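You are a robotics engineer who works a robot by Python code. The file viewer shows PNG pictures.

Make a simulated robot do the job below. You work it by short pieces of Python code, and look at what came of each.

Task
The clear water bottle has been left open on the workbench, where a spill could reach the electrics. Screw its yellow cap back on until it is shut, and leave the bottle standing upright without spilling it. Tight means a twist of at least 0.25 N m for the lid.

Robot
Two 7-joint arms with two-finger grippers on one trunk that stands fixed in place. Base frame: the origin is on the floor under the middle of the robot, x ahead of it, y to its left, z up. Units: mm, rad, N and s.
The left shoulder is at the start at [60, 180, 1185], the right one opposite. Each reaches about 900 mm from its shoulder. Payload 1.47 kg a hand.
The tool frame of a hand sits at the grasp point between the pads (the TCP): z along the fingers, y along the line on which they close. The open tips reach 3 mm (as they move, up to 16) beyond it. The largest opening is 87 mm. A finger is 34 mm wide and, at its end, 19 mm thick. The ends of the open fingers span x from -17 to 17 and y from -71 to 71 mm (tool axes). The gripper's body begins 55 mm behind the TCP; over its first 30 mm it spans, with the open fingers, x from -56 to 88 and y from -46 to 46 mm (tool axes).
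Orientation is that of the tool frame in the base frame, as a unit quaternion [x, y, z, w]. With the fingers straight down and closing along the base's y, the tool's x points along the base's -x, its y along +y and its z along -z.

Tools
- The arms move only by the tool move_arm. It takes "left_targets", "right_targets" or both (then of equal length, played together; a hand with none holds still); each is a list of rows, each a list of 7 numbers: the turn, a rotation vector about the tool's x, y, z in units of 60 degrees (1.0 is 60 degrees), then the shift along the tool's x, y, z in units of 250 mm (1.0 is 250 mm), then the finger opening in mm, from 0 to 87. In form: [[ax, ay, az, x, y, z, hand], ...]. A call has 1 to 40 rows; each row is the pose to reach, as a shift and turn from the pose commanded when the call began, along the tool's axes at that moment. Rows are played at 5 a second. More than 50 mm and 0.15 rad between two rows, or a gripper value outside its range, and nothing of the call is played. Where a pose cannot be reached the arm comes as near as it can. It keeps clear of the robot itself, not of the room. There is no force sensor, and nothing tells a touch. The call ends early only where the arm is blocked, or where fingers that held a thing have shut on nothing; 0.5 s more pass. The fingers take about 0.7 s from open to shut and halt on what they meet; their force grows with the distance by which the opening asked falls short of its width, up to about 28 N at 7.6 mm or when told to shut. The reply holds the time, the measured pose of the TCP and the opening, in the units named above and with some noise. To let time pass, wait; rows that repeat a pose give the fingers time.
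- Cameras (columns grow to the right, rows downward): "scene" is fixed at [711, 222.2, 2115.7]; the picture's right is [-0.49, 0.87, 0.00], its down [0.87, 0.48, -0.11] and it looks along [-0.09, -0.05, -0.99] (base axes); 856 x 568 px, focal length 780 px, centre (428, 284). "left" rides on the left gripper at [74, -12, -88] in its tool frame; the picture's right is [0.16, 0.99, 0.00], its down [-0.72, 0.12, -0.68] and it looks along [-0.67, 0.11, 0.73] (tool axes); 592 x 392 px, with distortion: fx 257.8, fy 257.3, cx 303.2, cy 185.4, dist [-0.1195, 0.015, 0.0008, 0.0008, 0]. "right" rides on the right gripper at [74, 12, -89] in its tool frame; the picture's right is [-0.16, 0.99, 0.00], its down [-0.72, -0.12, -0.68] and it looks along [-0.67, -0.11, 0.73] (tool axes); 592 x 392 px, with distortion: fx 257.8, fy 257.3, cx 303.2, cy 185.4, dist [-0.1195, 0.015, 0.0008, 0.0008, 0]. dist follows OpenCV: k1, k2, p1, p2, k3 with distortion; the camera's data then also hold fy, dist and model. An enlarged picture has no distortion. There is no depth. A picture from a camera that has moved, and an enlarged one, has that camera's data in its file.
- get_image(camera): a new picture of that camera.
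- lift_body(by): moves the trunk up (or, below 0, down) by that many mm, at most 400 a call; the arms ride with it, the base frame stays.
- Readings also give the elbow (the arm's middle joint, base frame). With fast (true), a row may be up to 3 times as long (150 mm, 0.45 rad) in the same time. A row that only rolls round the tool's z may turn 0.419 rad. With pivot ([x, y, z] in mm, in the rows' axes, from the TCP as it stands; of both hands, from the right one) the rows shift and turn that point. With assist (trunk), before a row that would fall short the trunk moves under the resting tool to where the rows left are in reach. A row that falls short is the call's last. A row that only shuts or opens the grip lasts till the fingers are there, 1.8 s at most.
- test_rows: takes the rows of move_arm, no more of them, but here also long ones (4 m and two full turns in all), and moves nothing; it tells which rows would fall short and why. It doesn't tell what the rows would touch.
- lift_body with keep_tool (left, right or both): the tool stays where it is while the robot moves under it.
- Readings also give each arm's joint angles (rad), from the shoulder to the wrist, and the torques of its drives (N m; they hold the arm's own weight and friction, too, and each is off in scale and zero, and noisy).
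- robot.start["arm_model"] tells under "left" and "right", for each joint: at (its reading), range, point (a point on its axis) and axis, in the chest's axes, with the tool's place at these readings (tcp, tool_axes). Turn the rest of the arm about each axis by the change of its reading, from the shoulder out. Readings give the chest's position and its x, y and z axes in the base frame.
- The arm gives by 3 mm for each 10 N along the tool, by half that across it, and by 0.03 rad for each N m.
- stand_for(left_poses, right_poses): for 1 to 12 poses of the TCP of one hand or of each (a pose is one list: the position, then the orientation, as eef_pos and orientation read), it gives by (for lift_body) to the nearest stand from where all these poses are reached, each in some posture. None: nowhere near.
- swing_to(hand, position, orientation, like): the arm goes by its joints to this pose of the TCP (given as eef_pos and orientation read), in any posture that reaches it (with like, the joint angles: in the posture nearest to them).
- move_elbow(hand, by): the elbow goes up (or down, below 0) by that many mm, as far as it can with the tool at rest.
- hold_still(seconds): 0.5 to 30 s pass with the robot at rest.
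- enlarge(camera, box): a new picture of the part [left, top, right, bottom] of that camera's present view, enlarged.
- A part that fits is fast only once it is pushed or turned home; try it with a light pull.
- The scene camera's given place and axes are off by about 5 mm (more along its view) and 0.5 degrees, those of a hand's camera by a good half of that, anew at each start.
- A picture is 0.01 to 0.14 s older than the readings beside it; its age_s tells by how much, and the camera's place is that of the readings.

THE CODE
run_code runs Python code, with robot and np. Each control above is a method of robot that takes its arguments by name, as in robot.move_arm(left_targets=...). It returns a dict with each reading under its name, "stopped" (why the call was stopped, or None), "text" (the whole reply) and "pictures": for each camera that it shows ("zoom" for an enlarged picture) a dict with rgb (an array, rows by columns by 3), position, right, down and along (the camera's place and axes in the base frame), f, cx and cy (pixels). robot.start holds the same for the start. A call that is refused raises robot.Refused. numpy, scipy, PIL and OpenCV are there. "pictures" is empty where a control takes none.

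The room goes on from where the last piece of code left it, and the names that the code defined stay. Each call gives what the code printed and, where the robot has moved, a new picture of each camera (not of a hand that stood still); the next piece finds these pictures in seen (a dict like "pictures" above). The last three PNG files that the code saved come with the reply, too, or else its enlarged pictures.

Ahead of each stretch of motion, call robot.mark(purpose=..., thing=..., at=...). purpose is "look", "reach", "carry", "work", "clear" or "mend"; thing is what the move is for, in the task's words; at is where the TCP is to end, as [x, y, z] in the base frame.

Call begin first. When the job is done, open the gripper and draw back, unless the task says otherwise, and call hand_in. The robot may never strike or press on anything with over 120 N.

Request:
begin()

```text
The code runs in /workdir/runs/start0.
t: 0.0
left_eef_pos: [493.3, 436.6, 1101.1]
left_orientation: [-0.001, 1.0, 0.0, 0.0]
left_width: 87.0
left_joint angles: [0.391, 0.379, -0.065, 1.712, -0.365, 0.929, -0.246]
left_joint torques: [-3.98, -11.47, 3.8, -5.13, 0.29, -0.11, -0.1]
left_elbow: [217.9, 354.2, 1464.9]
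right_eef_pos: [526.7, -41.6, 1189.4]
right_orientation: [-0.001, 1.0, -0.001, 0.0]
right_width: 86.7
right_joint angles: [-0.363, 0.508, 0.049, 1.674, -0.382, 1.133, 0.6]
right_joint torques: [-3.8, -12.95, 3.58, -6.16, -0.07, 0.04, -0.04]
right_elbow: [255.2, -211.0, 1492.2]
trunk travel left (down, up): [-184.0, 46.0]
chest position: [30.1, -0.0, 1184.8]
chest axes: [[1.0, 0.0, 0.0], [0.0, 1.0, 0.0], [0.0, 0.0, 1.0]]
at 0 s; pictures: scene, right, left
```

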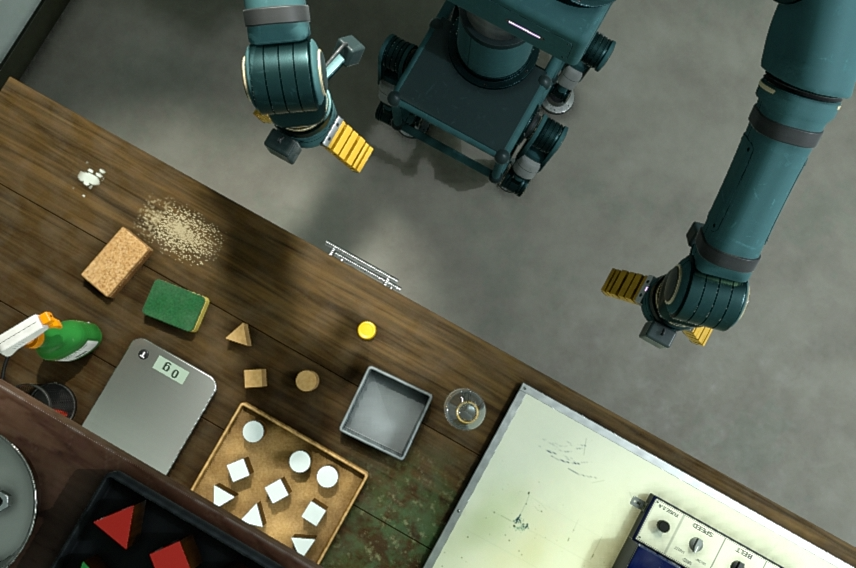

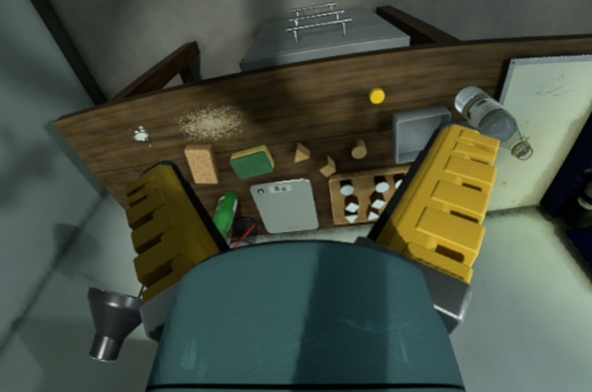

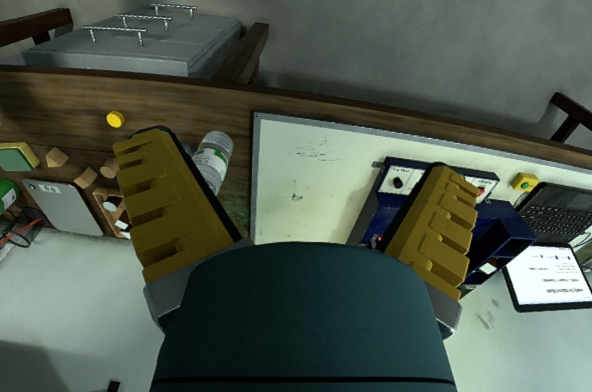

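```python
import cv2, json
from PIL import Image
S=robot.start
print(S.keys())
for k,p in S['pictures'].items():
    print(k,{a:b for a,b in p.items() if a!='rgb'})
print(S['arm_model'])
z1=robot.enlarge(camera='scene',box=[420,370,520,450])['pictures']['zoom']
z2=robot.enlarge(camera='scene',box=[330,300,410,360])['pictures']['zoom']
z3=robot.enlarge(camera='right',box=[430,70,560,180])['pictures']['zoom']
for z in (z1,z2,z3): print({a:b for a,b in z.items() if a!='rgb'}, z['rgb'].shape)
```

```text
dict_keys(['stopped', 'text', 't', 'left_eef_pos', 'left_orientation', 'left_width', 'left_joint angles', 'left_joint torques', 'left_elbow', 'right_eef_pos', 'right_orientation', 'right_width', 'right_joint angles', 'right_joint torques', 'right_elbow', 'trunk travel left (down, up)', 'chest position', 'chest axes', 'pictures', 'arm_model'])
scene {'position': array([ 711. ,  222.2, 2115.7]), 'right': array([-0.4859,  0.874 ,  0.    ]), 'down': array([ 0.8689,  0.483 , -0.1085]), 'along': array([-0.0948, -0.0527, -0.9941]), 'f': 780.3, 'cx': 428.0, 'cy': 284.0, 'age_s': 0.117}
right {'position': array([ 452.4,  -30.8, 1278.3]), 'right': array([ 1.596e-01,  9.872e-01, -5.000e-04]), 'down': array([ 0.7233, -0.1165,  0.6808]), 'along': array([ 0.6719, -0.109 , -0.7326]), 'f': 257.8, 'cx': 303.2, 'cy': 185.4, 'fy': 257.3, 'dist': array([-0.1195,  0.015 ,  0.0008,  0.0008,  0.    ]), 'model': 'radial', 'age_s': 0.139}
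left {'position': array([ 418.5,  425.5, 1187.5]), 'right': array([-1.572e-01,  9.875e-01,  4.000e-04]), 'down': array([0.7239, 0.1149, 0.6804]), 'along': array([ 0.6718,  0.1072, -0.7329]), 'f': 257.8, 'cx': 303.2, 'cy': 185.4, 'fy': 257.3, 'dist': array([-0.1195,  0.015 ,  0.0008,  0.0008,  0.    ]), 'model': 'radial', 'age_s': 0.139}
{'left': {'at': [0.39008, 0.37874, -0.06475, 1.71234, -0.36565, 0.92799, -0.24574], 'range': [[-2.25147, 2.25147], [-1.46608, 2.05949], [-2.56563, 2.56563], [0.03491, 2.56563], [-2.86234, 2.86234], [-2.00713, 2.00713], [-3.00197, 3.00197]], 'point': [[30.0, 122.9, -155.6], [30.0, 179.7, 0.0], [67.3, 228.9, 90.1], [185.7, 353.5, 281.9], [286.3, 392.6, 245.4], [463.7, 437.1, 108.5], [463.7, 437.1, 38.5]], 'axis': [[0.0, 0.3429, 0.9394], [-0.3803, 0.8688, -0.3171], [-0.342, -0.4507, -0.8246], [-0.4351, 0.8537, -0.2861], [-0.7764, -0.1948, 0.5995], [-0.2434, 0.9699, 0.0], [0.0001, 0.0, 1.0]], 'slides': [False, False, False, False, False, False, False], 'tcp': [463.7, 437.1, -83.9], 'tool_axes': [[-1.0, 0.0, 0.0001], [0.0, 1.0, 0.0], [-0.0001, 0.0, -1.0]]}, 'right': {'at': [-0.3632, 0.50859, 0.04869, 1.67447, -0.38135, 1.13237, 0.60092], 'range': [[-2.25147, 2.25147], [-1.46608, 2.05949], [-2.56563, 2.56563], [0.03491, 2.56563], [-2.86234, 2.86234], [-2.00713, 2.00713], [-3.00197, 3.00197]], 'point': [[30.0, -122.9, -155.6], [30.0, -179.7, 0.0], [79.7, -194.6, 96.1], [225.7, -210.7, 307.7], [326.0, -158.8, 293.6], [496.6, -41.8, 196.6], [496.6, -41.8, 126.6]], 'axis': [[0.0, 0.3429, -0.9394], [-0.3554, 0.8781, 0.3205], [0.4552, -0.1369, 0.8798], [-0.3946, 0.8547, 0.3372], [0.7467, 0.5122, -0.4244], [-0.5656, 0.8247, 0.0002], [-0.0001, 0.0002, -1.0]], 'slides': [False, False, False, False, False, False, False], 'tcp': [496.6, -41.8, 4.2], 'tool_axes':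 [[-1.0, -0.0001, 0.0001], [-0.0001, 1.0, 0.0002], [-0.0001, 0.0002, -1.0]]}}
{'position': array([ 711. ,  222.2, 2115.7]), 'right': array([-0.4859,  0.874 ,  0.    ]), 'down': array([ 0.8689,  0.483 , -0.1085]), 'along': array([-0.0948, -0.0527, -0.9941]), 'f': 5540.0, 'cx': 129.8, 'cy': -610.6, 'age_s': 0.117} (568, 856, 3)
{'position': array([ 711. ,  222.2, 2115.7]), 'right': array([-0.4859,  0.874 ,  0.    ]), 'down': array([ 0.8689,  0.483 , -0.1085]), 'along': array([-0.0948, -0.0527, -0.9941]), 'f': 7386.7, 'cx': 977.1, 'cy': -151.5, 'age_s': 0.117} (568, 856, 3)
{'position': array([ 452.4,  -30.8, 1278.3]), 'right': array([ 1.596e-01,  9.872e-01, -5.000e-04]), 'down': array([ 0.7233, -0.1165,  0.6808]), 'along': array([ 0.6719, -0.109 , -0.7326]), 'f': 766.3, 'cx': -350.4, 'cy': 409.1, 'age_s': 0.139} (393, 592, 3)
at 0 s; pictures: 002_zoom.png, 003_zoom.png, 004_zoom.png
```

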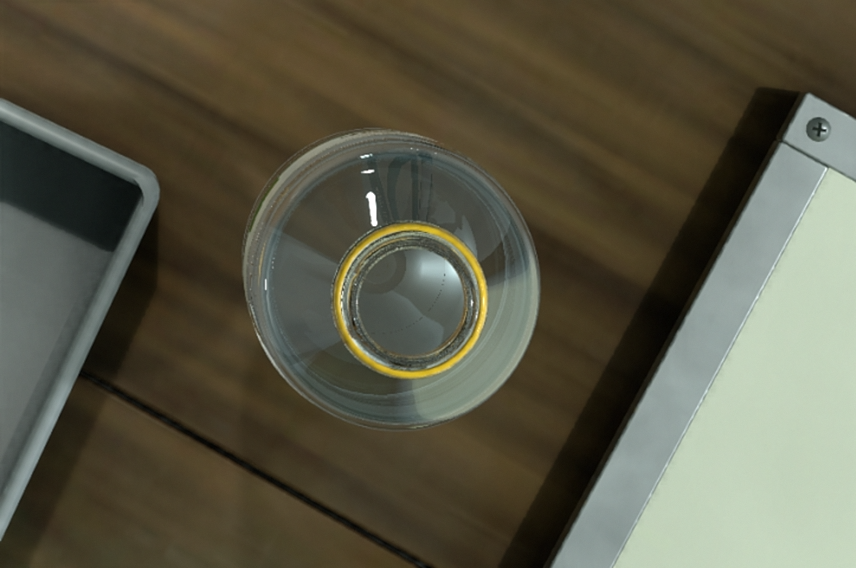

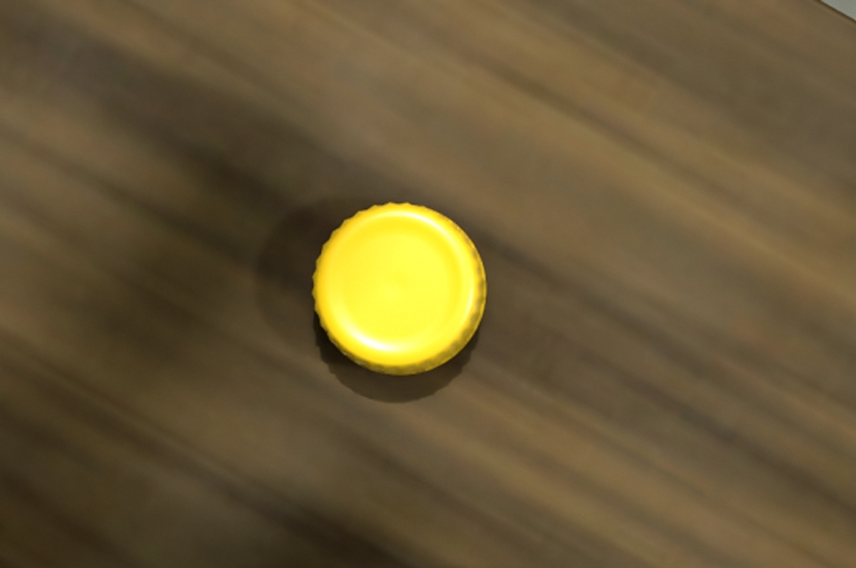

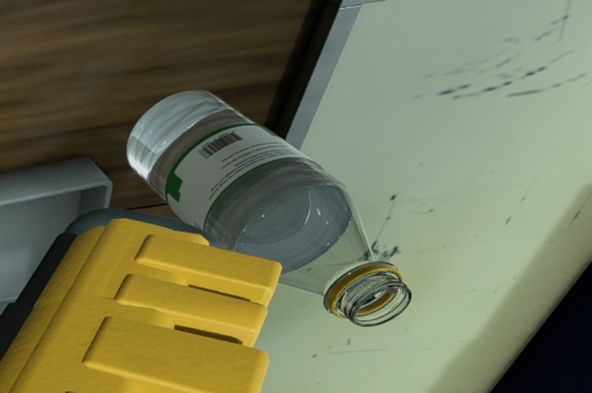

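```python
z4=robot.enlarge(camera='right',box=[347,76,407,116])['pictures']['zoom']
z5=robot.enlarge(camera='left',box=[85,99,145,139])['pictures']['zoom']
z6=robot.enlarge(camera='left',box=[150,115,285,205])['pictures']['zoom']
for z in (z4,z5,z6): print({a:b for a,b in z.items() if a!='rgb'}, z['rgb'].shape)
```

```text
{'position': array([ 452.4,  -30.8, 1278.3]), 'right': array([ 1.596e-01,  9.872e-01, -5.000e-04]), 'down': array([ 0.7233, -0.1165,  0.6808]), 'along': array([ 0.6719, -0.109 , -0.7326]), 'f': 2289.3, 'cx': -381.8, 'cy': 1017.5, 'age_s': 0.139} (393, 592, 3)
{'position': array([ 418.5,  425.5, 1187.5]), 'right': array([-1.572e-01,  9.875e-01,  4.000e-04]), 'down': array([0.7239, 0.1149, 0.6804]), 'along': array([ 0.6718,  0.1072, -0.7329]), 'f': 1942.7, 'cx': 1851.8, 'cy': 749.8, 'age_s': 0.139} (393, 592, 3)
{'position': array([ 418.5,  425.5, 1187.5]), 'right': array([-1.572e-01,  9.875e-01,  4.000e-04]), 'down': array([0.7239, 0.1149, 0.6804]), 'along': array([ 0.6718,  0.1072, -0.7329]), 'f': 1059.6, 'cx': 666.9, 'cy': 307.7, 'age_s': 0.139} (393, 592, 3)
at 0 s; pictures: 005_zoom.png, 006_zoom.png, 007_zoom.png
```

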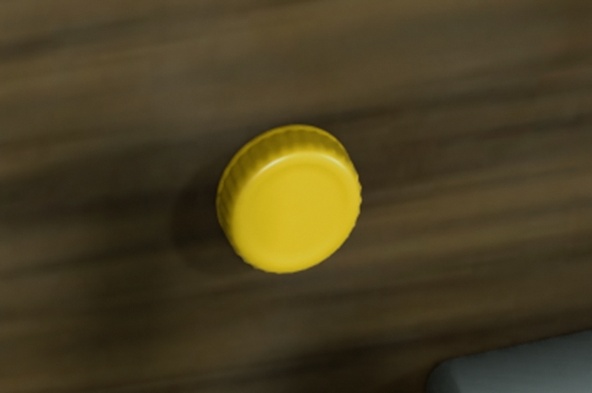

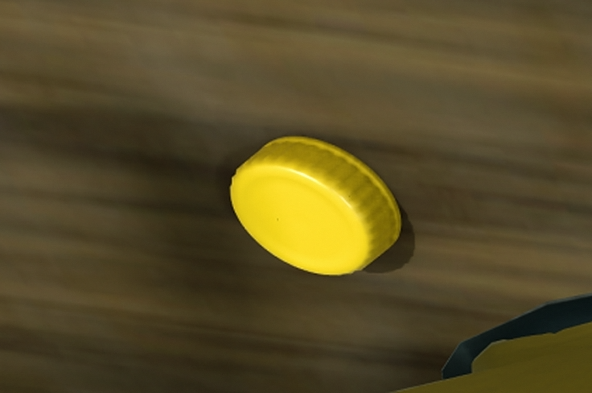

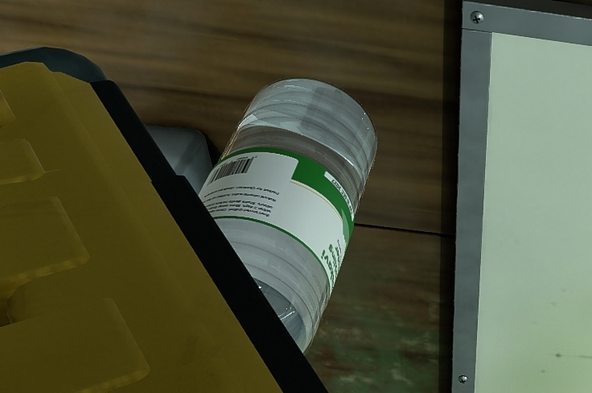

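```python
z7=robot.enlarge(camera='right',box=[485,125,555,172])['pictures']['zoom']
print({a:b for a,b in z7.items() if a!='rgb'})
```

```text
{'position': array([ 452.4,  -30.8, 1278.3]), 'right': array([ 1.596e-01,  9.872e-01, -5.000e-04]), 'down': array([ 0.7233, -0.1165,  0.6808]), 'along': array([ 0.6719, -0.109 , -0.7326]), 'f': 1591.3, 'cx': -1195.8, 'cy': 456.9, 'age_s': 0.139}
at 0 s; pictures: 008_zoom.png
```

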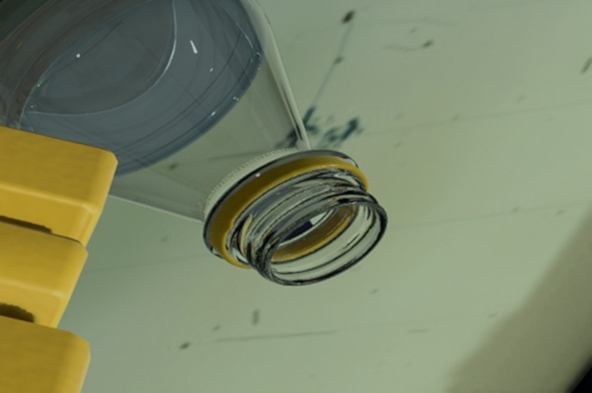

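```python
from scipy.spatial.transform import Rotation as Rot
from scipy.optimize import least_squares
def ray(p,u,v):
    if 'dist' in p:
        K=np.array([[p['f'],0,p['cx']],[0,p['fy'],p['cy']],[0,0,1]])
        x,y=cv2.undistortPoints(np.array([[[u,v]]],float),K,np.array(p['dist']))[0,0]
    else:
        x,y=(u-p['cx'])/p['f'],(v-p['cy'])/p['f']
    d=p['right']*x+p['down']*y+p['along']
    return np.array(p['position'],float),d/np.linalg.norm(d)
def proj(p,X):
    X=np.atleast_2d(X)-p['position']
    x,y,z=X@p['right'],X@p['down'],X@p['along']
    x=x/z;y=y/z
    if 'dist' in p:
        k1,k2,p1,p2,k3=p['dist'];r2=x*x+y*y
        s=1+k1*r2+k2*r2**2
        xd=x*s+2*p1*x*y+p2*(r2+2*x*x);yd=y*s+p1*(r2+2*y*y)+2*p2*x*y
        return np.c_[xd*p['f']+p['cx'],yd*p['fy']+p['cy']]
    return np.c_[x*p['f']+p['cx'],y*p['f']+p['cy']]
def tri(obs):
    A=np.zeros((3,3));b=np.zeros(3);R=[ray(*o) for o in obs]
    for o,d in R:
        M=np.eye(3)-np.outer(d,d);A+=M;b+=M@o
    X=np.linalg.solve(A,b)
    return X,[np.linalg.norm(np.cross(X-o,d)) for o,d in R]
def onz(p,u,v,z):
    o,d=ray(p,u,v);return o+d*(z-o[2])/d[2]
print('cap top',tri([(z2,397,285),(z4,295,212),(z5,298,222)]))
print('cap top',tri([(z4,295,212),(z5,298,222)]))
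print('mouth',tri([(z1,413,303),(z7,323,240)]))
print('ring',tri([(z1,411,300),(z7,290,211)]))
print('screw',tri([(z1,819,128),(z6,477,17)]))
sc=S['pictures']['scene'];r0=S['pictures']['right'];l0=S['pictures']['left']
```

```text
cap top (array([702.57597079,  91.80062206, 754.78231396]), [np.float64(4.333346170279191), np.float64(2.0296521828608167), np.float64(2.6698274784306086)])
cap top (array([701.77771687,  89.46677404, 755.43069604]), [np.float64(0.4237385098840853), np.float64(0.4237385098840266)])
mouth (array([738.40702681, 304.32922236, 952.54188331]), [np.float64(0.2992328279268763), np.float64(0.2992328279268647)])
ring (array([738.33091884, 304.56885489, 940.0823263 ]), [np.float64(0.2642810569324048), np.float64(0.26428105693256687)])
screw (array([656.42838712, 381.22643545, 753.98424294]), [np.float64(3.7995001478552433), np.float64(3.799500147855246)])
at 0 s; pictures: none, as the robot has not moved
```

```python
z8=robot.enlarge(camera='scene',box=[320,340,530,480])['pictures']['zoom']
z9=robot.enlarge(camera='right',box=[370,75,520,175])['pictures']['zoom']
AM=S['arm_model']
def fk(side,q,chest=None,full=False):
    m=AM[side];R=np.eye(3);t=np.zeros(3);pts=[]
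    chest=np.array(S['chest position']) if chest is None else np.array(chest)
    for i in range(7):
        a=np.array(m['axis'][i]);a=a/np.linalg.norm(a);p=np.array(m['point'][i])
        pts.append(R@p+t+chest)
        Ri=Rot.from_rotvec(a*(q[i]-m['at'][i])).as_matrix()
        t=R@(p-Ri@p)+t;R=R@Ri
    P=R@np.array(m['tcp'])+t+chest;Rt=R@np.array(m['tool_axes']).T
    return (P,Rt,pts) if full else (P,Rt)
for q4 in (0.035,0.2,0.3,0.4,0.5,0.6,0.8,1.0):
    q=list(AM['left']['at']);q[3]=q4
    _,_,pts=fk('left',q,full=True);print(q4,np.linalg.norm(pts[5]-pts[1]))
def Rdown(yaw): # fingers down; yaw about base z from the start orientation
    return Rot.from_euler('z',yaw)*Rot.from_quat([0,1,0,0])
def Rside(az,pitch,camup=True):
    z=np.array([np.cos(az)*np.cos(pitch),np.sin(az)*np.cos(pitch),-np.sin(pitch)])
    y=np.array([np.sin(az),-np.cos(az),0])*(1 if camup else -1)
    return Rot.from_matrix(np.c_[np.cross(y,z),y,z])
def pose(p,R): return list(map(float,p))+list(map(float,R.as_quat()))
print(Rside(0.6,0).as_matrix())
for name,kw in dict(Lcap=dict(left_poses=[pose([702,90,750],Rdown(0))]),Lb=dict(left_poses=[pose([738,304,950],Rdown(0)),pose([738,304,990],Rdown(0))]),
   Rcap=dict(right_poses=[pose([702,90,750],Rdown(0))]),Rb=dict(right_poses=[pose([738,304,950],Rdown(0))]),
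   Rs=dict(right_poses=[pose([738,304,840],Rside(0.6,0.2))]),Rs2=dict(right_poses=[pose([738,304,840],Rside(0.6,0.2,False))])).items():
    r=robot.stand_for(**kw);print(name,r['text'])
```

```text
0.035 701.2815780135128
0.2 704.0721144937924
0.3 703.4359316100507
0.4 701.0442788209465
0.5 696.9031623387485
0.6 691.0229827700268
0.8 674.1088510886689
1.0 650.4717889988584
[[-6.93889390e-18  5.64642473e-01  8.25335615e-01]
 [ 0.00000000e+00 -8.25335615e-01  5.64642473e-01]
 [ 1.00000000e+00  0.00000000e+00 -6.93889390e-18]]
Lcap by: -100.0
Lb by: None
Rcap by: None
Rb by: None
Rs by: None
Rs2 by: None
at 0 s; pictures: scene, 009_zoom.png, 010_zoom.png
```

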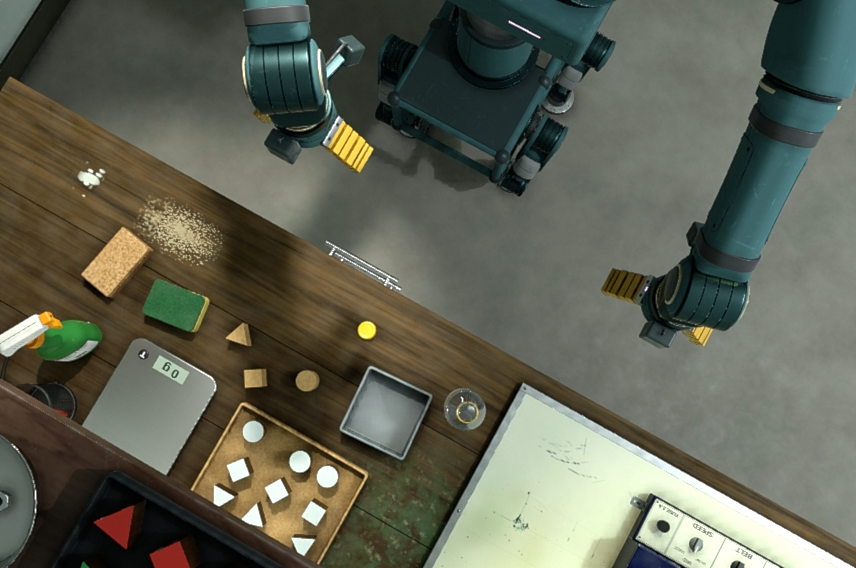

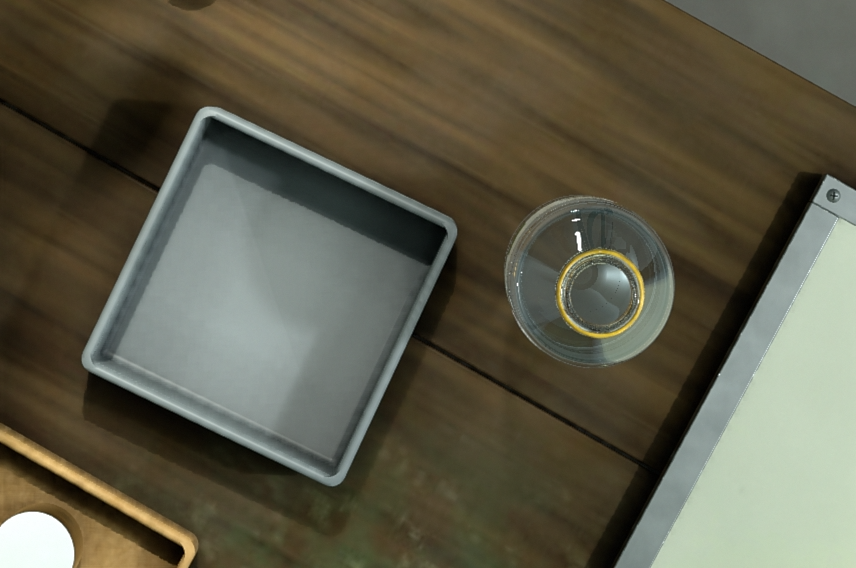

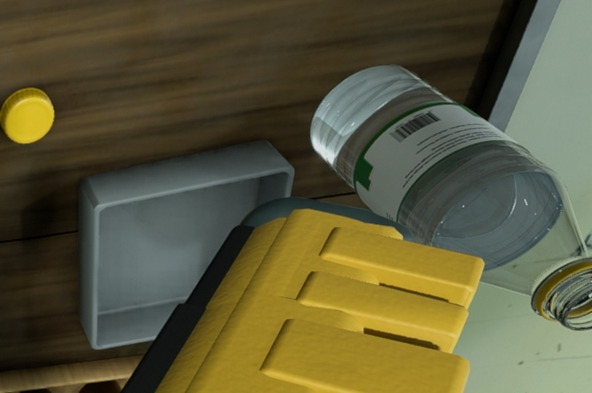

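```python
cmd={s:(np.array(S[s+'_eef_pos'],float),Rot.from_quat(S[s+'_orientation'])) for s in ('left','right')}
def rows(side,plist,base=None):
    p0,R0=cmd[side] if base is None else base
    out=[]
    for p,R,w in plist:
        rv=(R0.inv()*R).as_rotvec()/(np.pi/3);d=R0.inv().apply(np.array(p,float)-p0)/250
        out.append([*map(float,rv),*map(float,d),float(w)])
    return out
def T(side,plist):
    try:
        r=robot.test_rows(**{side+'_targets':rows(side,plist)});return r['text']
    except robot.Refused as e: return 'REF '+str(e)
print(T('left',[([738,304,960],Rdown(0),87)]))
print(T('right',[([738,304,840],Rside(0.6,0.2),87)]))
print(T('right',[([738,304,840],Rside(0.6,0.2,False),87)]))
print(T('right',[([702,90,750],Rdown(0),87)]))
for x in (700,710,720,730): print(x,robot.stand_for(left_poses=[pose([x,304,950],Rdown(0))])['text'])
for tl in (5,10,15,20,30): print('cap tilt',tl,robot.stand_for(right_poses=[pose([702,90,750],Rside(0.4,np.radians(90-tl),False))])['text'])
for az in (0.3,0.6,0.9):
  for pt in (0,0.3,0.6):
    print(az,pt,[robot.stand_for(right_poses=[pose([738,304,860],Rside(az,pt,cu))])['text'] for cu in (True,False)])
```

```text
every row is in reach
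right hand would fall short: row 1 (row 1: joint 2 at its end (1 is at the shoulder); short by 14.0 mm and 0.07 rad; the last pose is in reach with the trunk moved by -50.0 mm; with assist the robot looks for a place from which the rows are in reach)
right hand would fall short: row 1 (row 1: joint 2 at its end (1 is at the shoulder); short by 11.0 mm and 0.035 rad; the last pose is in reach with the trunk moved by -50.0 mm; with assist the robot looks for a place from which the rows are in reach)
right hand would fall short: row 1 (row 1: the arm is stretched; short by 48.0 mm and 0.0 rad; the last pose is in reach with the trunk moved by -150.0 mm; with assist the robot looks for a place from which the rows are in reach)
700 by: 0.0
710 by: 0.0
720 by: None
730 by: None
cap tilt 5 by: None
cap tilt 10 by: None
cap tilt 15 by: -100.0
cap tilt 20 by: -100.0
cap tilt 30 by: -100.0
0.3 0 ['by: None', 'by: None']
0.3 0.3 ['by: None', 'by: None']
0.3 0.6 ['by: None', 'by: None']
0.6 0 ['by: None', 'by: None']
0.6 0.3 ['by: None', 'by: None']
0.6 0.6 ['by: None', 'by: None']
0.9 0 ['by: None', 'by: None']
0.9 0.3 ['by: None', 'by: None']
0.9 0.6 ['by: None', 'by: None']
at 0 s; pictures: scene
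```

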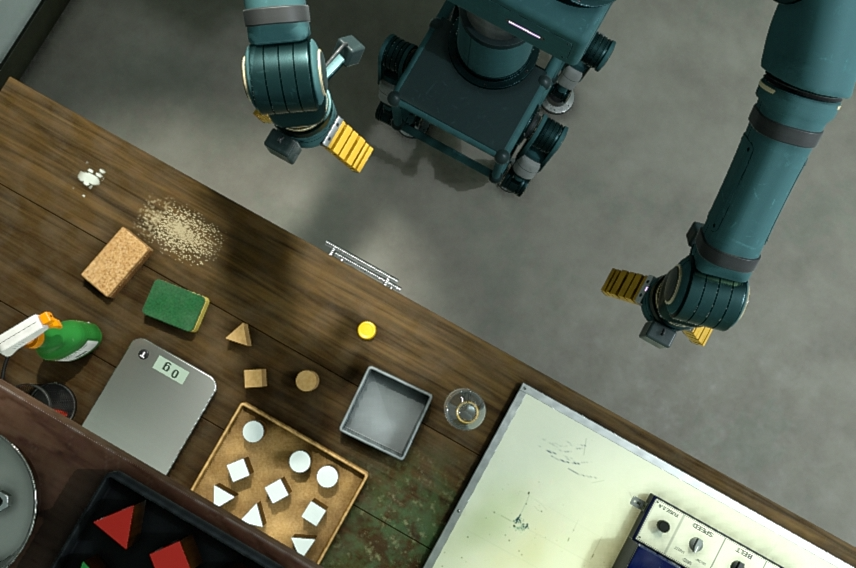

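```python
def circ(c,r,n=72):
    a=np.linspace(0,2*np.pi,n);return np.c_[c[0]+r*np.cos(a),c[1]+r*np.sin(a),np.full(n,c[2])]
def overlay(p,curves,name,scale=2,labels=None):
    im=cv2.resize(np.ascontiguousarray(p['rgb']).astype(np.uint8),None,fx=scale,fy=scale,interpolation=cv2.INTER_CUBIC)
    cols=[(255,0,0),(0,255,255),(255,0,255),(0,255,0)]
    for i,c in enumerate(curves):
        uv=proj(p,c)*scale
        cv2.polylines(im,[np.round((uv-0.5)*16).astype(np.int32)],False,cols[i%4],1,cv2.LINE_AA,4)
        if labels: 
            j=np.argmin(uv[:,1]);cv2.putText(im,str(labels[i]),tuple(uv[j].astype(int)),0,0.5,cols[i%4],1)
    Image.fromarray(im).save(name)
zs=[742,780,810,840,870,900]
cv=[circ([738,304,z],33) for z in zs]+[circ([738,304,952],13)]
overlay(z3,cv,'a.png',labels=zs+[952]);overlay(z6,cv,'b.png',labels=zs+[952])
print('tray',tri([(z8,207,112),(z9,97,207)]),tri([(z8,452,226),(z9,291,168)]),tri([(z8,87,361),(z9,96,346)]))
print('edge',onz(sc,400,292,740),onz(sc,600,404,740),onz(sc,200,181,740))
```

```text
tray (array([757.89060184, 132.94710836, 773.985624  ]), [np.float64(2.5181349807101294), np.float64(2.518134980710156)]) (array([748.48312339, 247.63906007, 777.042445  ]), [np.float64(0.9449125888762986), np.float64(0.9449125888763951)]) (array([871.3104069 , 140.75606592, 778.49948556]), [np.float64(1.9643779488205984), np.float64(1.9643779488205313)])
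edge [616.37235249 112.84433264 740.        ] [618.06892076 513.77575163 740.        ] [ 616.19904377 -299.89109322  740.        ]
at 0 s; pictures: a.png, b.png
```

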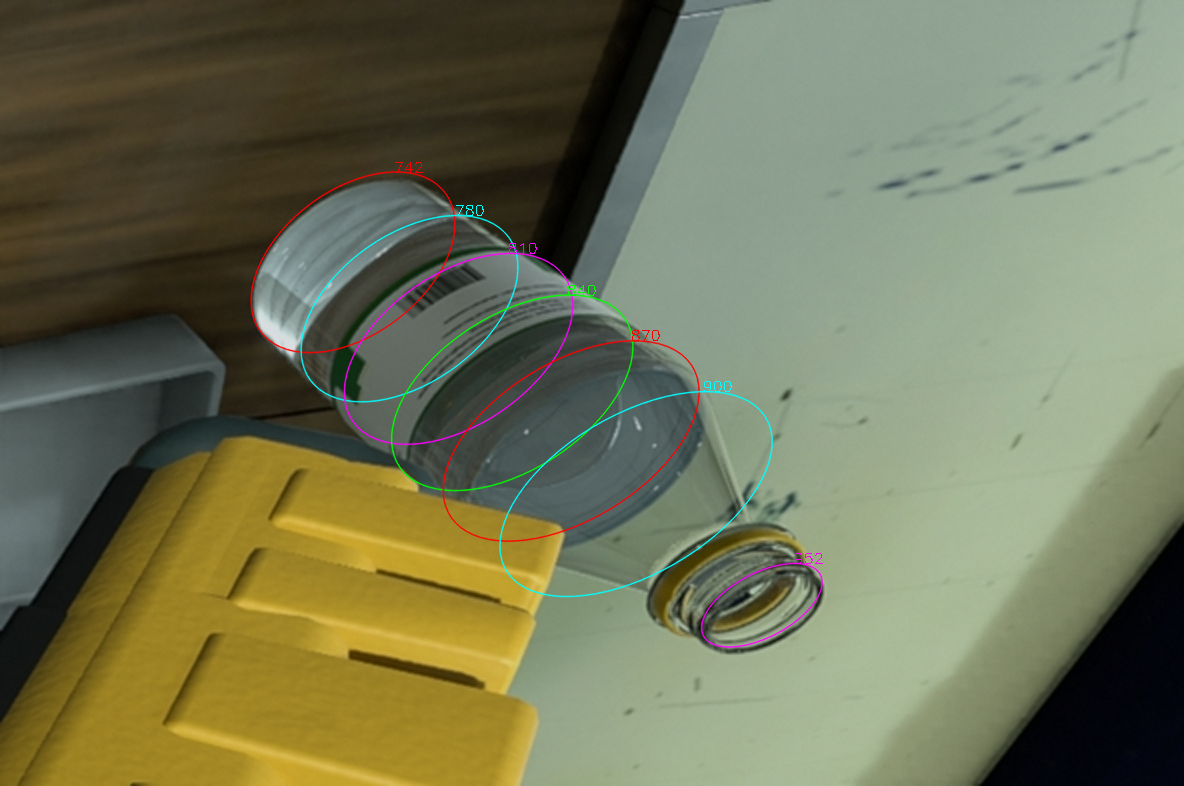

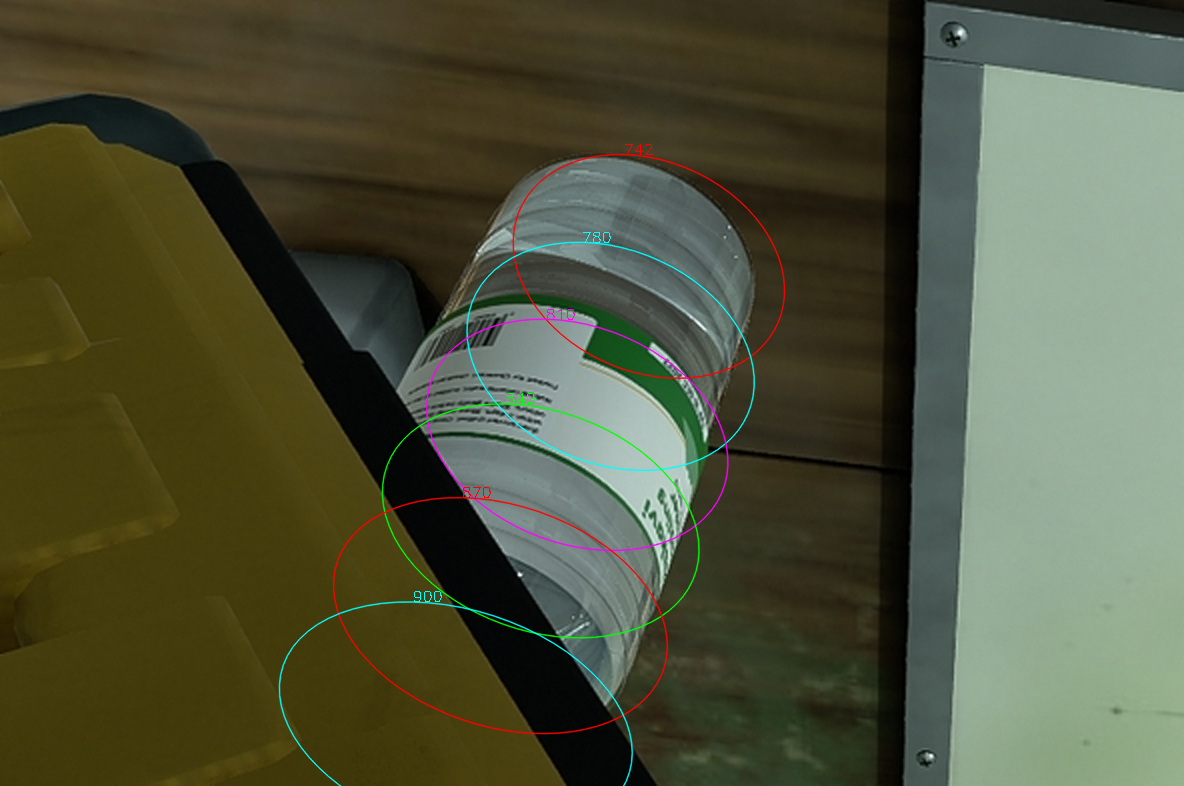

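```python
from scipy.interpolate import CubicSpline, PchipInterpolator
from scipy.spatial.transform import Slerp
def ik(side,q0,p,R,chest):
    q=np.array(q0,float)
    for it in range(60):
        P,Rt=fk(side,q,chest)
        e=np.r_[(np.array(p)-P)/300,Rot.from_matrix(R.as_matrix()@Rt.T).as_rotvec()]
        if np.linalg.norm(e)<1e-4:break
        J=np.zeros((6,7))
        for i in range(7):
            dq=q.copy();dq[i]+=1e-5;P2,R2=fk(side,dq,chest)
            J[:,i]=np.r_[(P2-P)/300,Rot.from_matrix(R2@Rt.T).as_rotvec()]/1e-5
        q+=J.T@np.linalg.solve(J@J.T+1e-4*np.eye(6),e)
    return q
def ease(n,a=0.25):
    t=np.linspace(0,1,2001);v=np.minimum(1,np.minimum(t,1-t)/a+0.1);s=np.cumsum(v);s=(s-s[0])/(s[-1]-s[0])
    return np.interp(np.arange(1,n+1)/n,t,s)
def bez(P,s):
    P=[np.array(p,float) for p in P]
    while len(P)>1: P=[a*(1-s)+b*s for a,b in zip(P[:-1],P[1:])]
    return P[0]
ch=np.array(S['chest position'])-[0,0,100]
up=np.array([0,0,100.])
L1=[(bez([[493,437,1001],[540,200,980],[640,95,900],[690,90,830]],s),Rdown(2.7*s),87-30*s) for s in ease(26)]
L2=[([702,90,755],Rdown(2.7),57)]
L3=[(bez([[702,90,755],[702,90,900],[690,150,990],[738,304,985]],s),Rdown(2.7+0.3*s),30) for s in ease(12)]
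q=S['left_joint angles']
for i,(p,R,w) in enumerate(L1+L2+L3):
    q=ik('left',q,p,R,ch)
    if i%4==2: print(np.round(p),np.round(q,2),np.round(fk('left',q,ch,True)[2][3]))
print(T('left',[(np.array(p)+up,R,w) for p,R,w in L1+L2+L3]))
az=0.62;RR=Rside(az,0.2,False);zt=RR.apply([0,0,1]);G=np.array([738,304,843.])
sl=Slerp([0,1],Rot.concatenate([cmd['right'][1],RR]))
R1=[(bez([[527,-42,1089],[540,60,980],G-zt*220,G-zt*90],s),sl(s),87) for s in ease(16)]+[(G-zt*d,RR,87) for d in (60,30,0)]
q=S['right_joint angles']
for i,(p,R,w) in enumerate(R1):
    q=ik('right',q,p,R,ch)
    if i%2==0: print(np.round(p),np.round(q,2),np.round(fk('right',q,ch,True)[2][3]))
print(T('right',[(np.array(p)+up,R,w) for p,R,w in R1]))
```

```text
[500. 404. 998.] [ 0.31  0.38 -0.08  1.76 -0.38  0.9  -0.04] [ 221.  343. 1370.]
[529. 304. 980.] [ 0.07  0.46 -0.14  1.81 -0.38  0.85  0.62] [ 254.  304. 1369.]
[569. 212. 951.] [-0.15  0.63 -0.23  1.72 -0.3   0.81  1.26] [ 303.  246. 1350.]
[612. 147. 915.] [-0.29  0.84 -0.33  1.55 -0.15  0.81  1.78] [ 346.  186. 1313.]
[653. 107. 875.] [-0.35  1.05 -0.42  1.33  0.02  0.85  2.24] [ 378.  138. 1262.]
[683.  91. 840.] [-0.36  1.21 -0.5   1.14  0.15  0.9   2.63] [ 397.  113. 1212.]
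[702  90 755] [-0.27  1.44 -0.51  0.9   0.2   0.9   2.75] [ 417.  110. 1128.]
[701. 106. 867.] [-0.35  1.22 -0.55  1.04  0.2   1.    2.8 ] [ 398.  117. 1210.]
[710. 193. 966.] [-0.28  1.06 -0.61  0.98  0.19  1.18  2.8 ] [ 386.  163. 1251.]
[738. 304. 985.] [-0.02  1.17 -0.61  0.53  0.22  1.44  2.76] [ 408.  231. 1186.]
every row is in reach
[ 528.  -37. 1083.] [-0.37  0.51  0.05  1.69 -0.39  1.09  0.61] [ 256. -209. 1392.]
[ 532.   -7. 1053.] [-0.4   0.54  0.04  1.78 -0.47  0.87  0.67] [ 260. -198. 1391.]
[ 541.   42. 1007.] [-0.52  0.61 -0.04  1.89 -0.67  0.52  0.85] [ 270. -164. 1384.]
[554.  91. 963.] [-0.84  0.79 -0.4   1.94 -0.94  0.09  1.21] [ 260.  -71. 1371.]
[573. 140. 926.] [-1.22  1.21 -0.89  1.9  -0.73 -0.42  1.33] [ 207.   82. 1295.]
[600. 186. 895.] [-1.29  1.51 -1.01  1.79 -0.36 -0.65  1.22] [ 192.  141. 1202.]
[634. 226. 872.] [-1.27  1.76 -1.09  1.59 -0.05 -0.75  1.12] [ 198.  157. 1118.]
[661. 249. 862.] [-1.21  1.88 -1.15  1.43  0.12 -0.78  1.04] [ 214.  152. 1072.]
[690. 270. 855.] [-1.11  1.92 -1.19  1.23  0.16 -0.7   1.  ] [ 240.  138. 1053.]
[738. 304. 843.] [-0.9   1.98 -1.26  0.78  0.21 -0.46  0.92] [ 293.   95. 1020.]
every row is in reach
at 0 s; pictures: scene
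```

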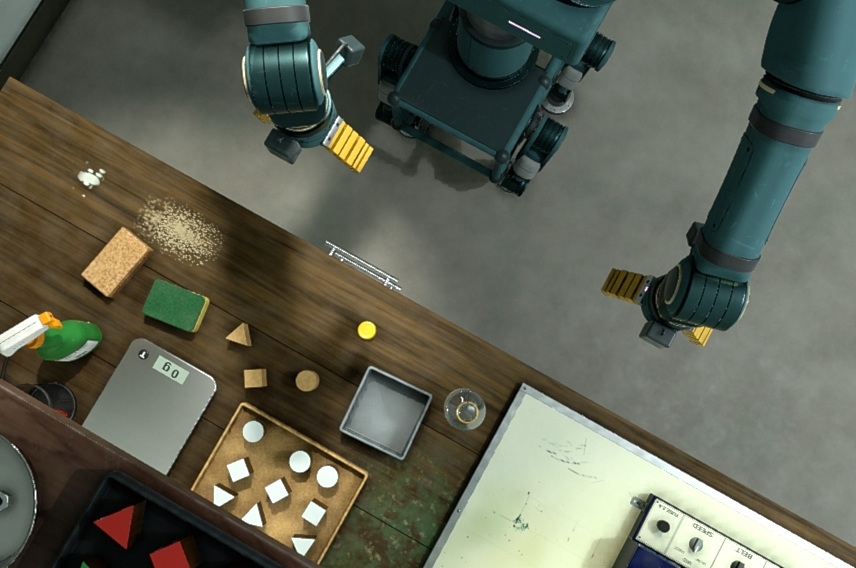

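```python
robot.mark(purpose='reach',thing='yellow cap',at=[702,90,755])
r=robot.lift_body(by=-100);print(r['text'])
for s in cmd: cmd[s]=(cmd[s][0]-[0,0,100],cmd[s][1])
rl=r
l1=robot.get_image(camera='left');print(l1['text']);l1=l1['pictures']['left']
r1=robot.get_image(camera='right')['pictures']['right']
Image.fromarray(np.vstack([l1['rgb'],r1['rgb']]).astype(np.uint8)).save('a.png')
fA=robot.enlarge(camera='left',box=[100,115,280,255])['pictures']['zoom']
fB=robot.enlarge(camera='left',box=[350,150,500,265])['pictures']['zoom']
overlay(fA,[],'b.png');overlay(fB,[],'c.png')
print(T('left',L1+L2+L3))
```

```text
t: 1.8
left_eef_pos: [494.4, 437.3, 1002.5]
left_orientation: [-0.001, 1.0, 0.0, 0.0]
left_width: 87.0
left_joint angles: [0.386, 0.379, -0.068, 1.71, -0.363, 0.93, -0.248]
left_joint torques: [-3.58, -11.25, 3.52, -5.3, 0.16, -0.2, -0.08]
left_elbow: [216.9, 353.1, 1367.2]
right_eef_pos: [526.1, -41.6, 1091.4]
right_orientation: [-0.001, 1.0, -0.001, 0.0]
right_width: 86.7
right_joint angles: [-0.361, 0.508, 0.051, 1.674, -0.382, 1.134, 0.602]
right_joint torques: [-3.11, -12.48, 3.49, -6.5, -0.1, -0.05, -0.03]
right_elbow: [256.1, -211.6, 1389.6]
trunk travel left (down, up): [-84.0, 146.0]
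chest position: [29.9, 0.0, 1084.8]
chest axes: [[1.0, 0.0, 0.0002], [0.0, 1.0, 0.0], [-0.0002, 0.0, 1.0]]
taken
every row is in reach
at 2 s; pictures: scene, right, left, a.png, b.png, c.png
```

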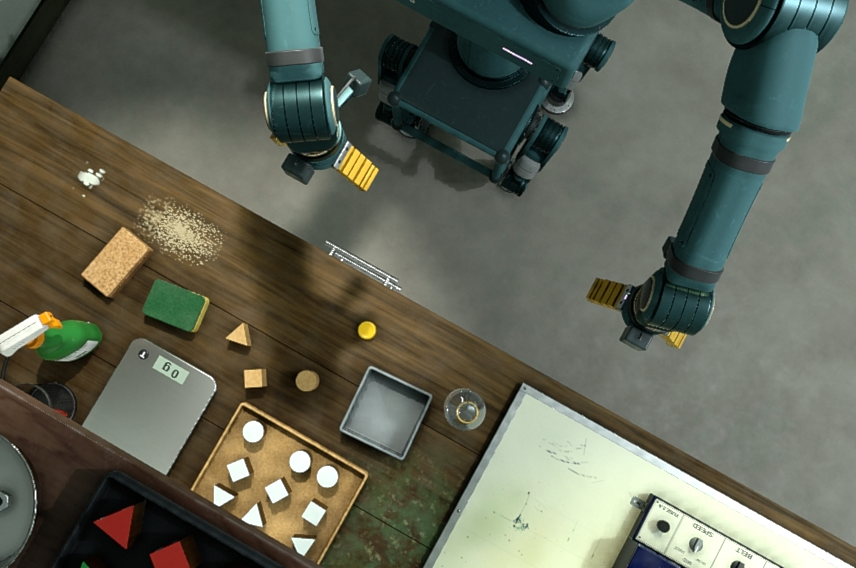

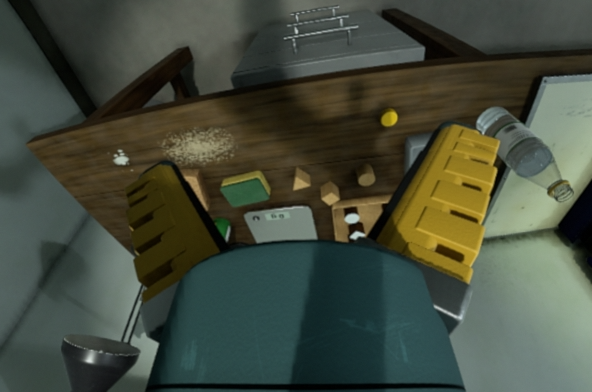

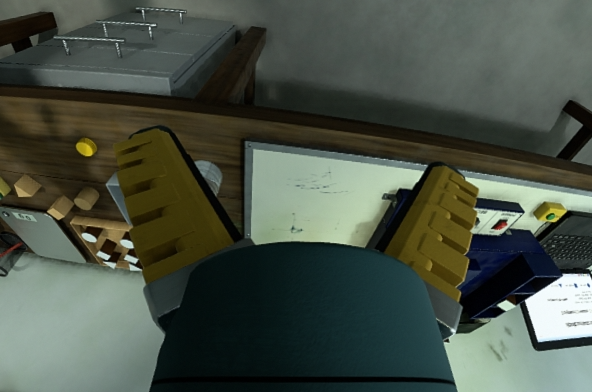

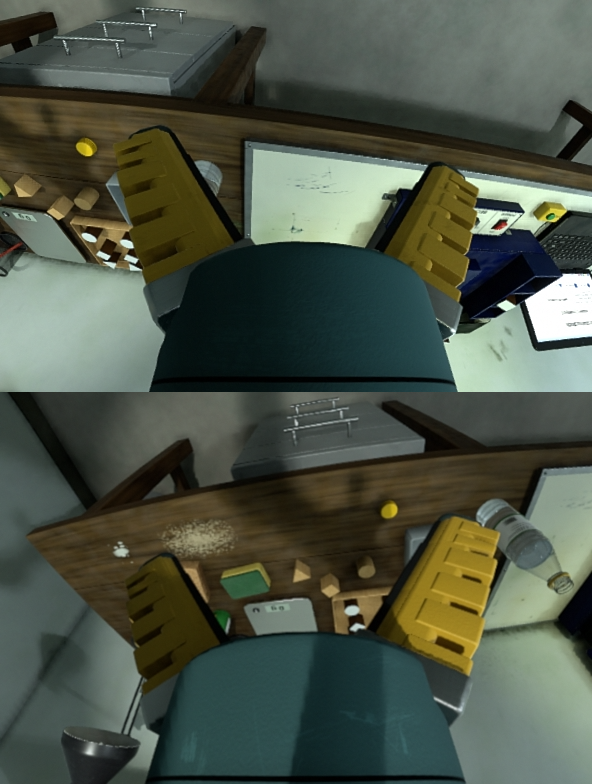

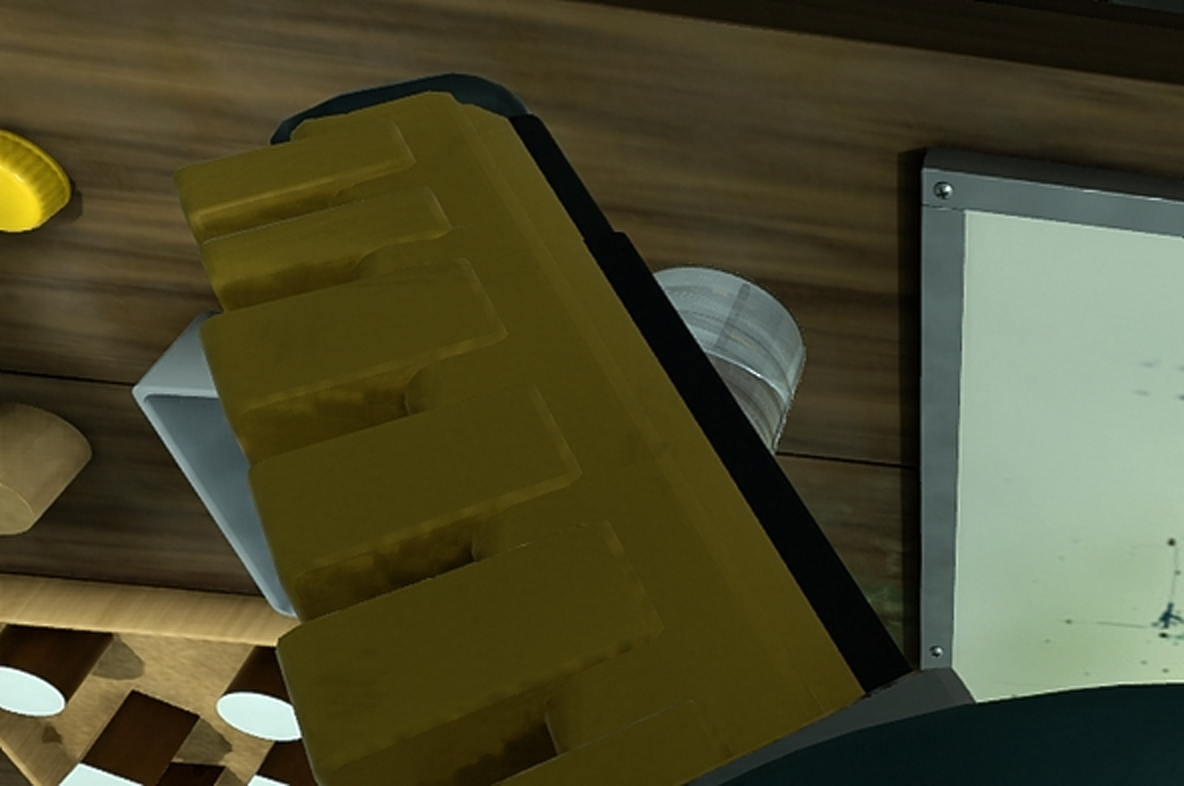

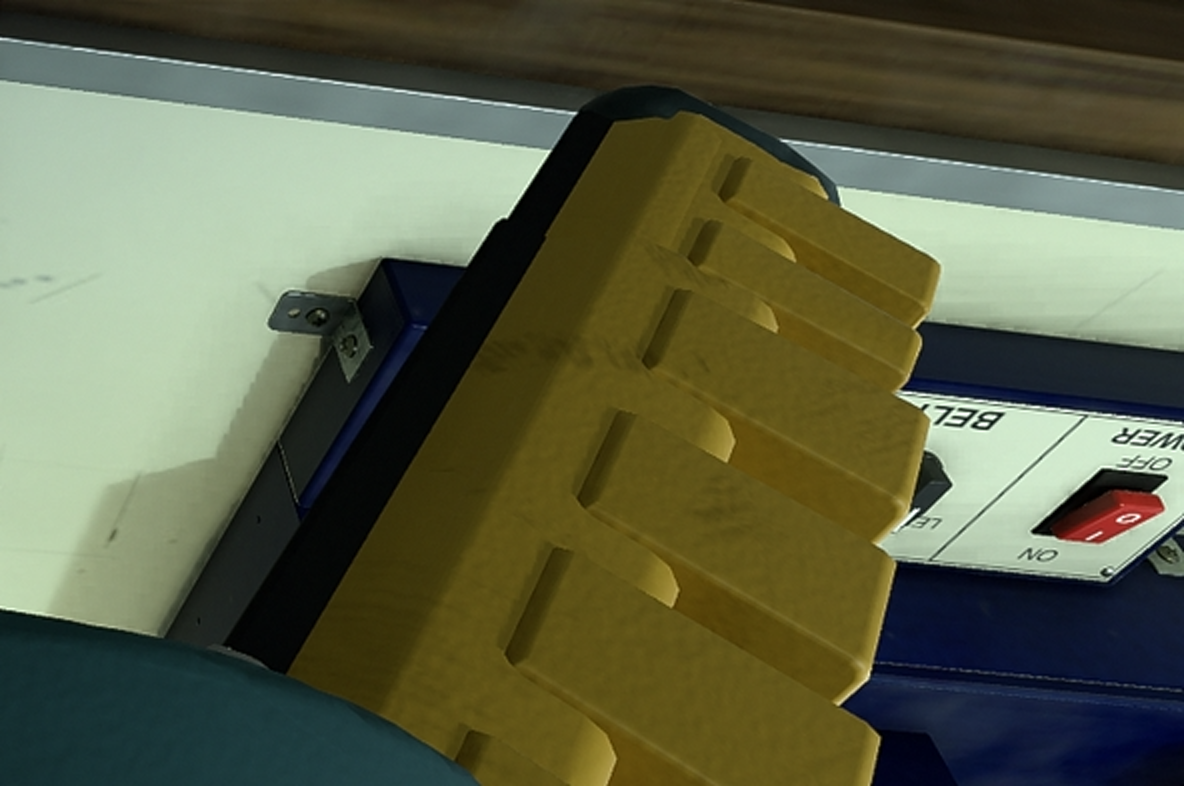

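```python
def totool(p,side,reading):
    P=np.array(reading[side+'_eef_pos']);R=Rot.from_quat(reading[side+'_orientation']).inv()
    q=dict(p);q['position']=R.apply(p['position']-P)
    for k in('right','down','along'):q[k]=R.apply(p[k])
    return q
def mirror(p):
    q=dict(p)
    for k in('position','right','down','along'):q[k]=p[k]*[1,-1,1]
    return q
tA=totool(fA,'left',rl);tB=totool(fB,'left',rl)
print(tA['position'],tA['right'],tA['down'],tA['along'],tB['position'])
print(totool(l0,'left',S)['position'],totool(r0,'right',S)['position'],totool(r1,'right',rl)['position'])
for n,a,b in [('notch',(622,233),(500,221)),('padend',(535,115),(580,110)),('yellow end',(509,118),(613,123)),('rib1',(175,175),(940,265)),('rib3',(200,322),(930,420)),('rib4',(247,470),(895,560)),('rib5',(278,640),(880,735)),('ytop',(450,93),(683,112)),('base',(862,693),(280,684))]:
    print(n,tri([(mirror(tA),a[0]/2,a[1]/2),(tB,b[0]/2,b[1]/2)]))
zz=robot.enlarge(camera='scene',box=[240,50,420,200])
zz2=robot.enlarge(camera='scene',box=[570,250,730,360])
```

```text
[ 74.22305158 -11.45157695 -86.1       ] [ 1.56024886e-01  9.87714025e-01 -2.00000000e-04] [-0.72432995  0.11425157 -0.6799    ] [-0.67161386  0.10625699  0.7333    ] [ 74.22305158 -11.45157695 -86.1       ]
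[ 74.82205038 -10.95037795 -86.4       ] [ 74.27842924  10.77075686 -88.92157076] [ 72.98022784   9.87216046 -86.91977216]
notch (array([ 13.86116408,  44.63450984, -10.50986175]), [np.float64(0.015933033386848088), np.float64(0.015933033386846786)])
padend (array([13.47201322, 55.66792323,  3.32874488]), [np.float64(0.06872713135642969), np.float64(0.0687271313564208)])
yellow end (array([14.87132613, 56.18082563,  0.3304704 ]), [np.float64(0.012443238816443223), np.float64(0.012443238816441935)])
rib1 (array([ 16.68251656,  71.44849997, -13.3858452 ]), [np.float64(0.19988497875420289), np.float64(0.19988497875420283)])
rib3 (array([ 17.31022991,  62.10394602, -27.67330815]), [np.float64(0.030668719562640476), np.float64(0.030668719562637548)])
rib4 (array([ 17.24416501,  54.24419618, -38.05899933]), [np.float64(0.19036835382418044), np.float64(0.1903683538241722)])
rib5 (array([ 17.66982558,  47.37816049, -48.55299858]), [np.float64(0.16824127116016196), np.float64(0.16824127116014623)])
ytop (array([17.39668604, 59.24599491, -1.08500951]), [np.float64(0.0568898448947877), np.float64(0.05688984489479747)])
base (array([ 15.17517066,  20.73560661, -46.99839156]), [np.float64(0.14788727441873553), np.float64(0.14788727441872895)])
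at 2 s; pictures: 060_zoom.png, 061_zoom.png
```

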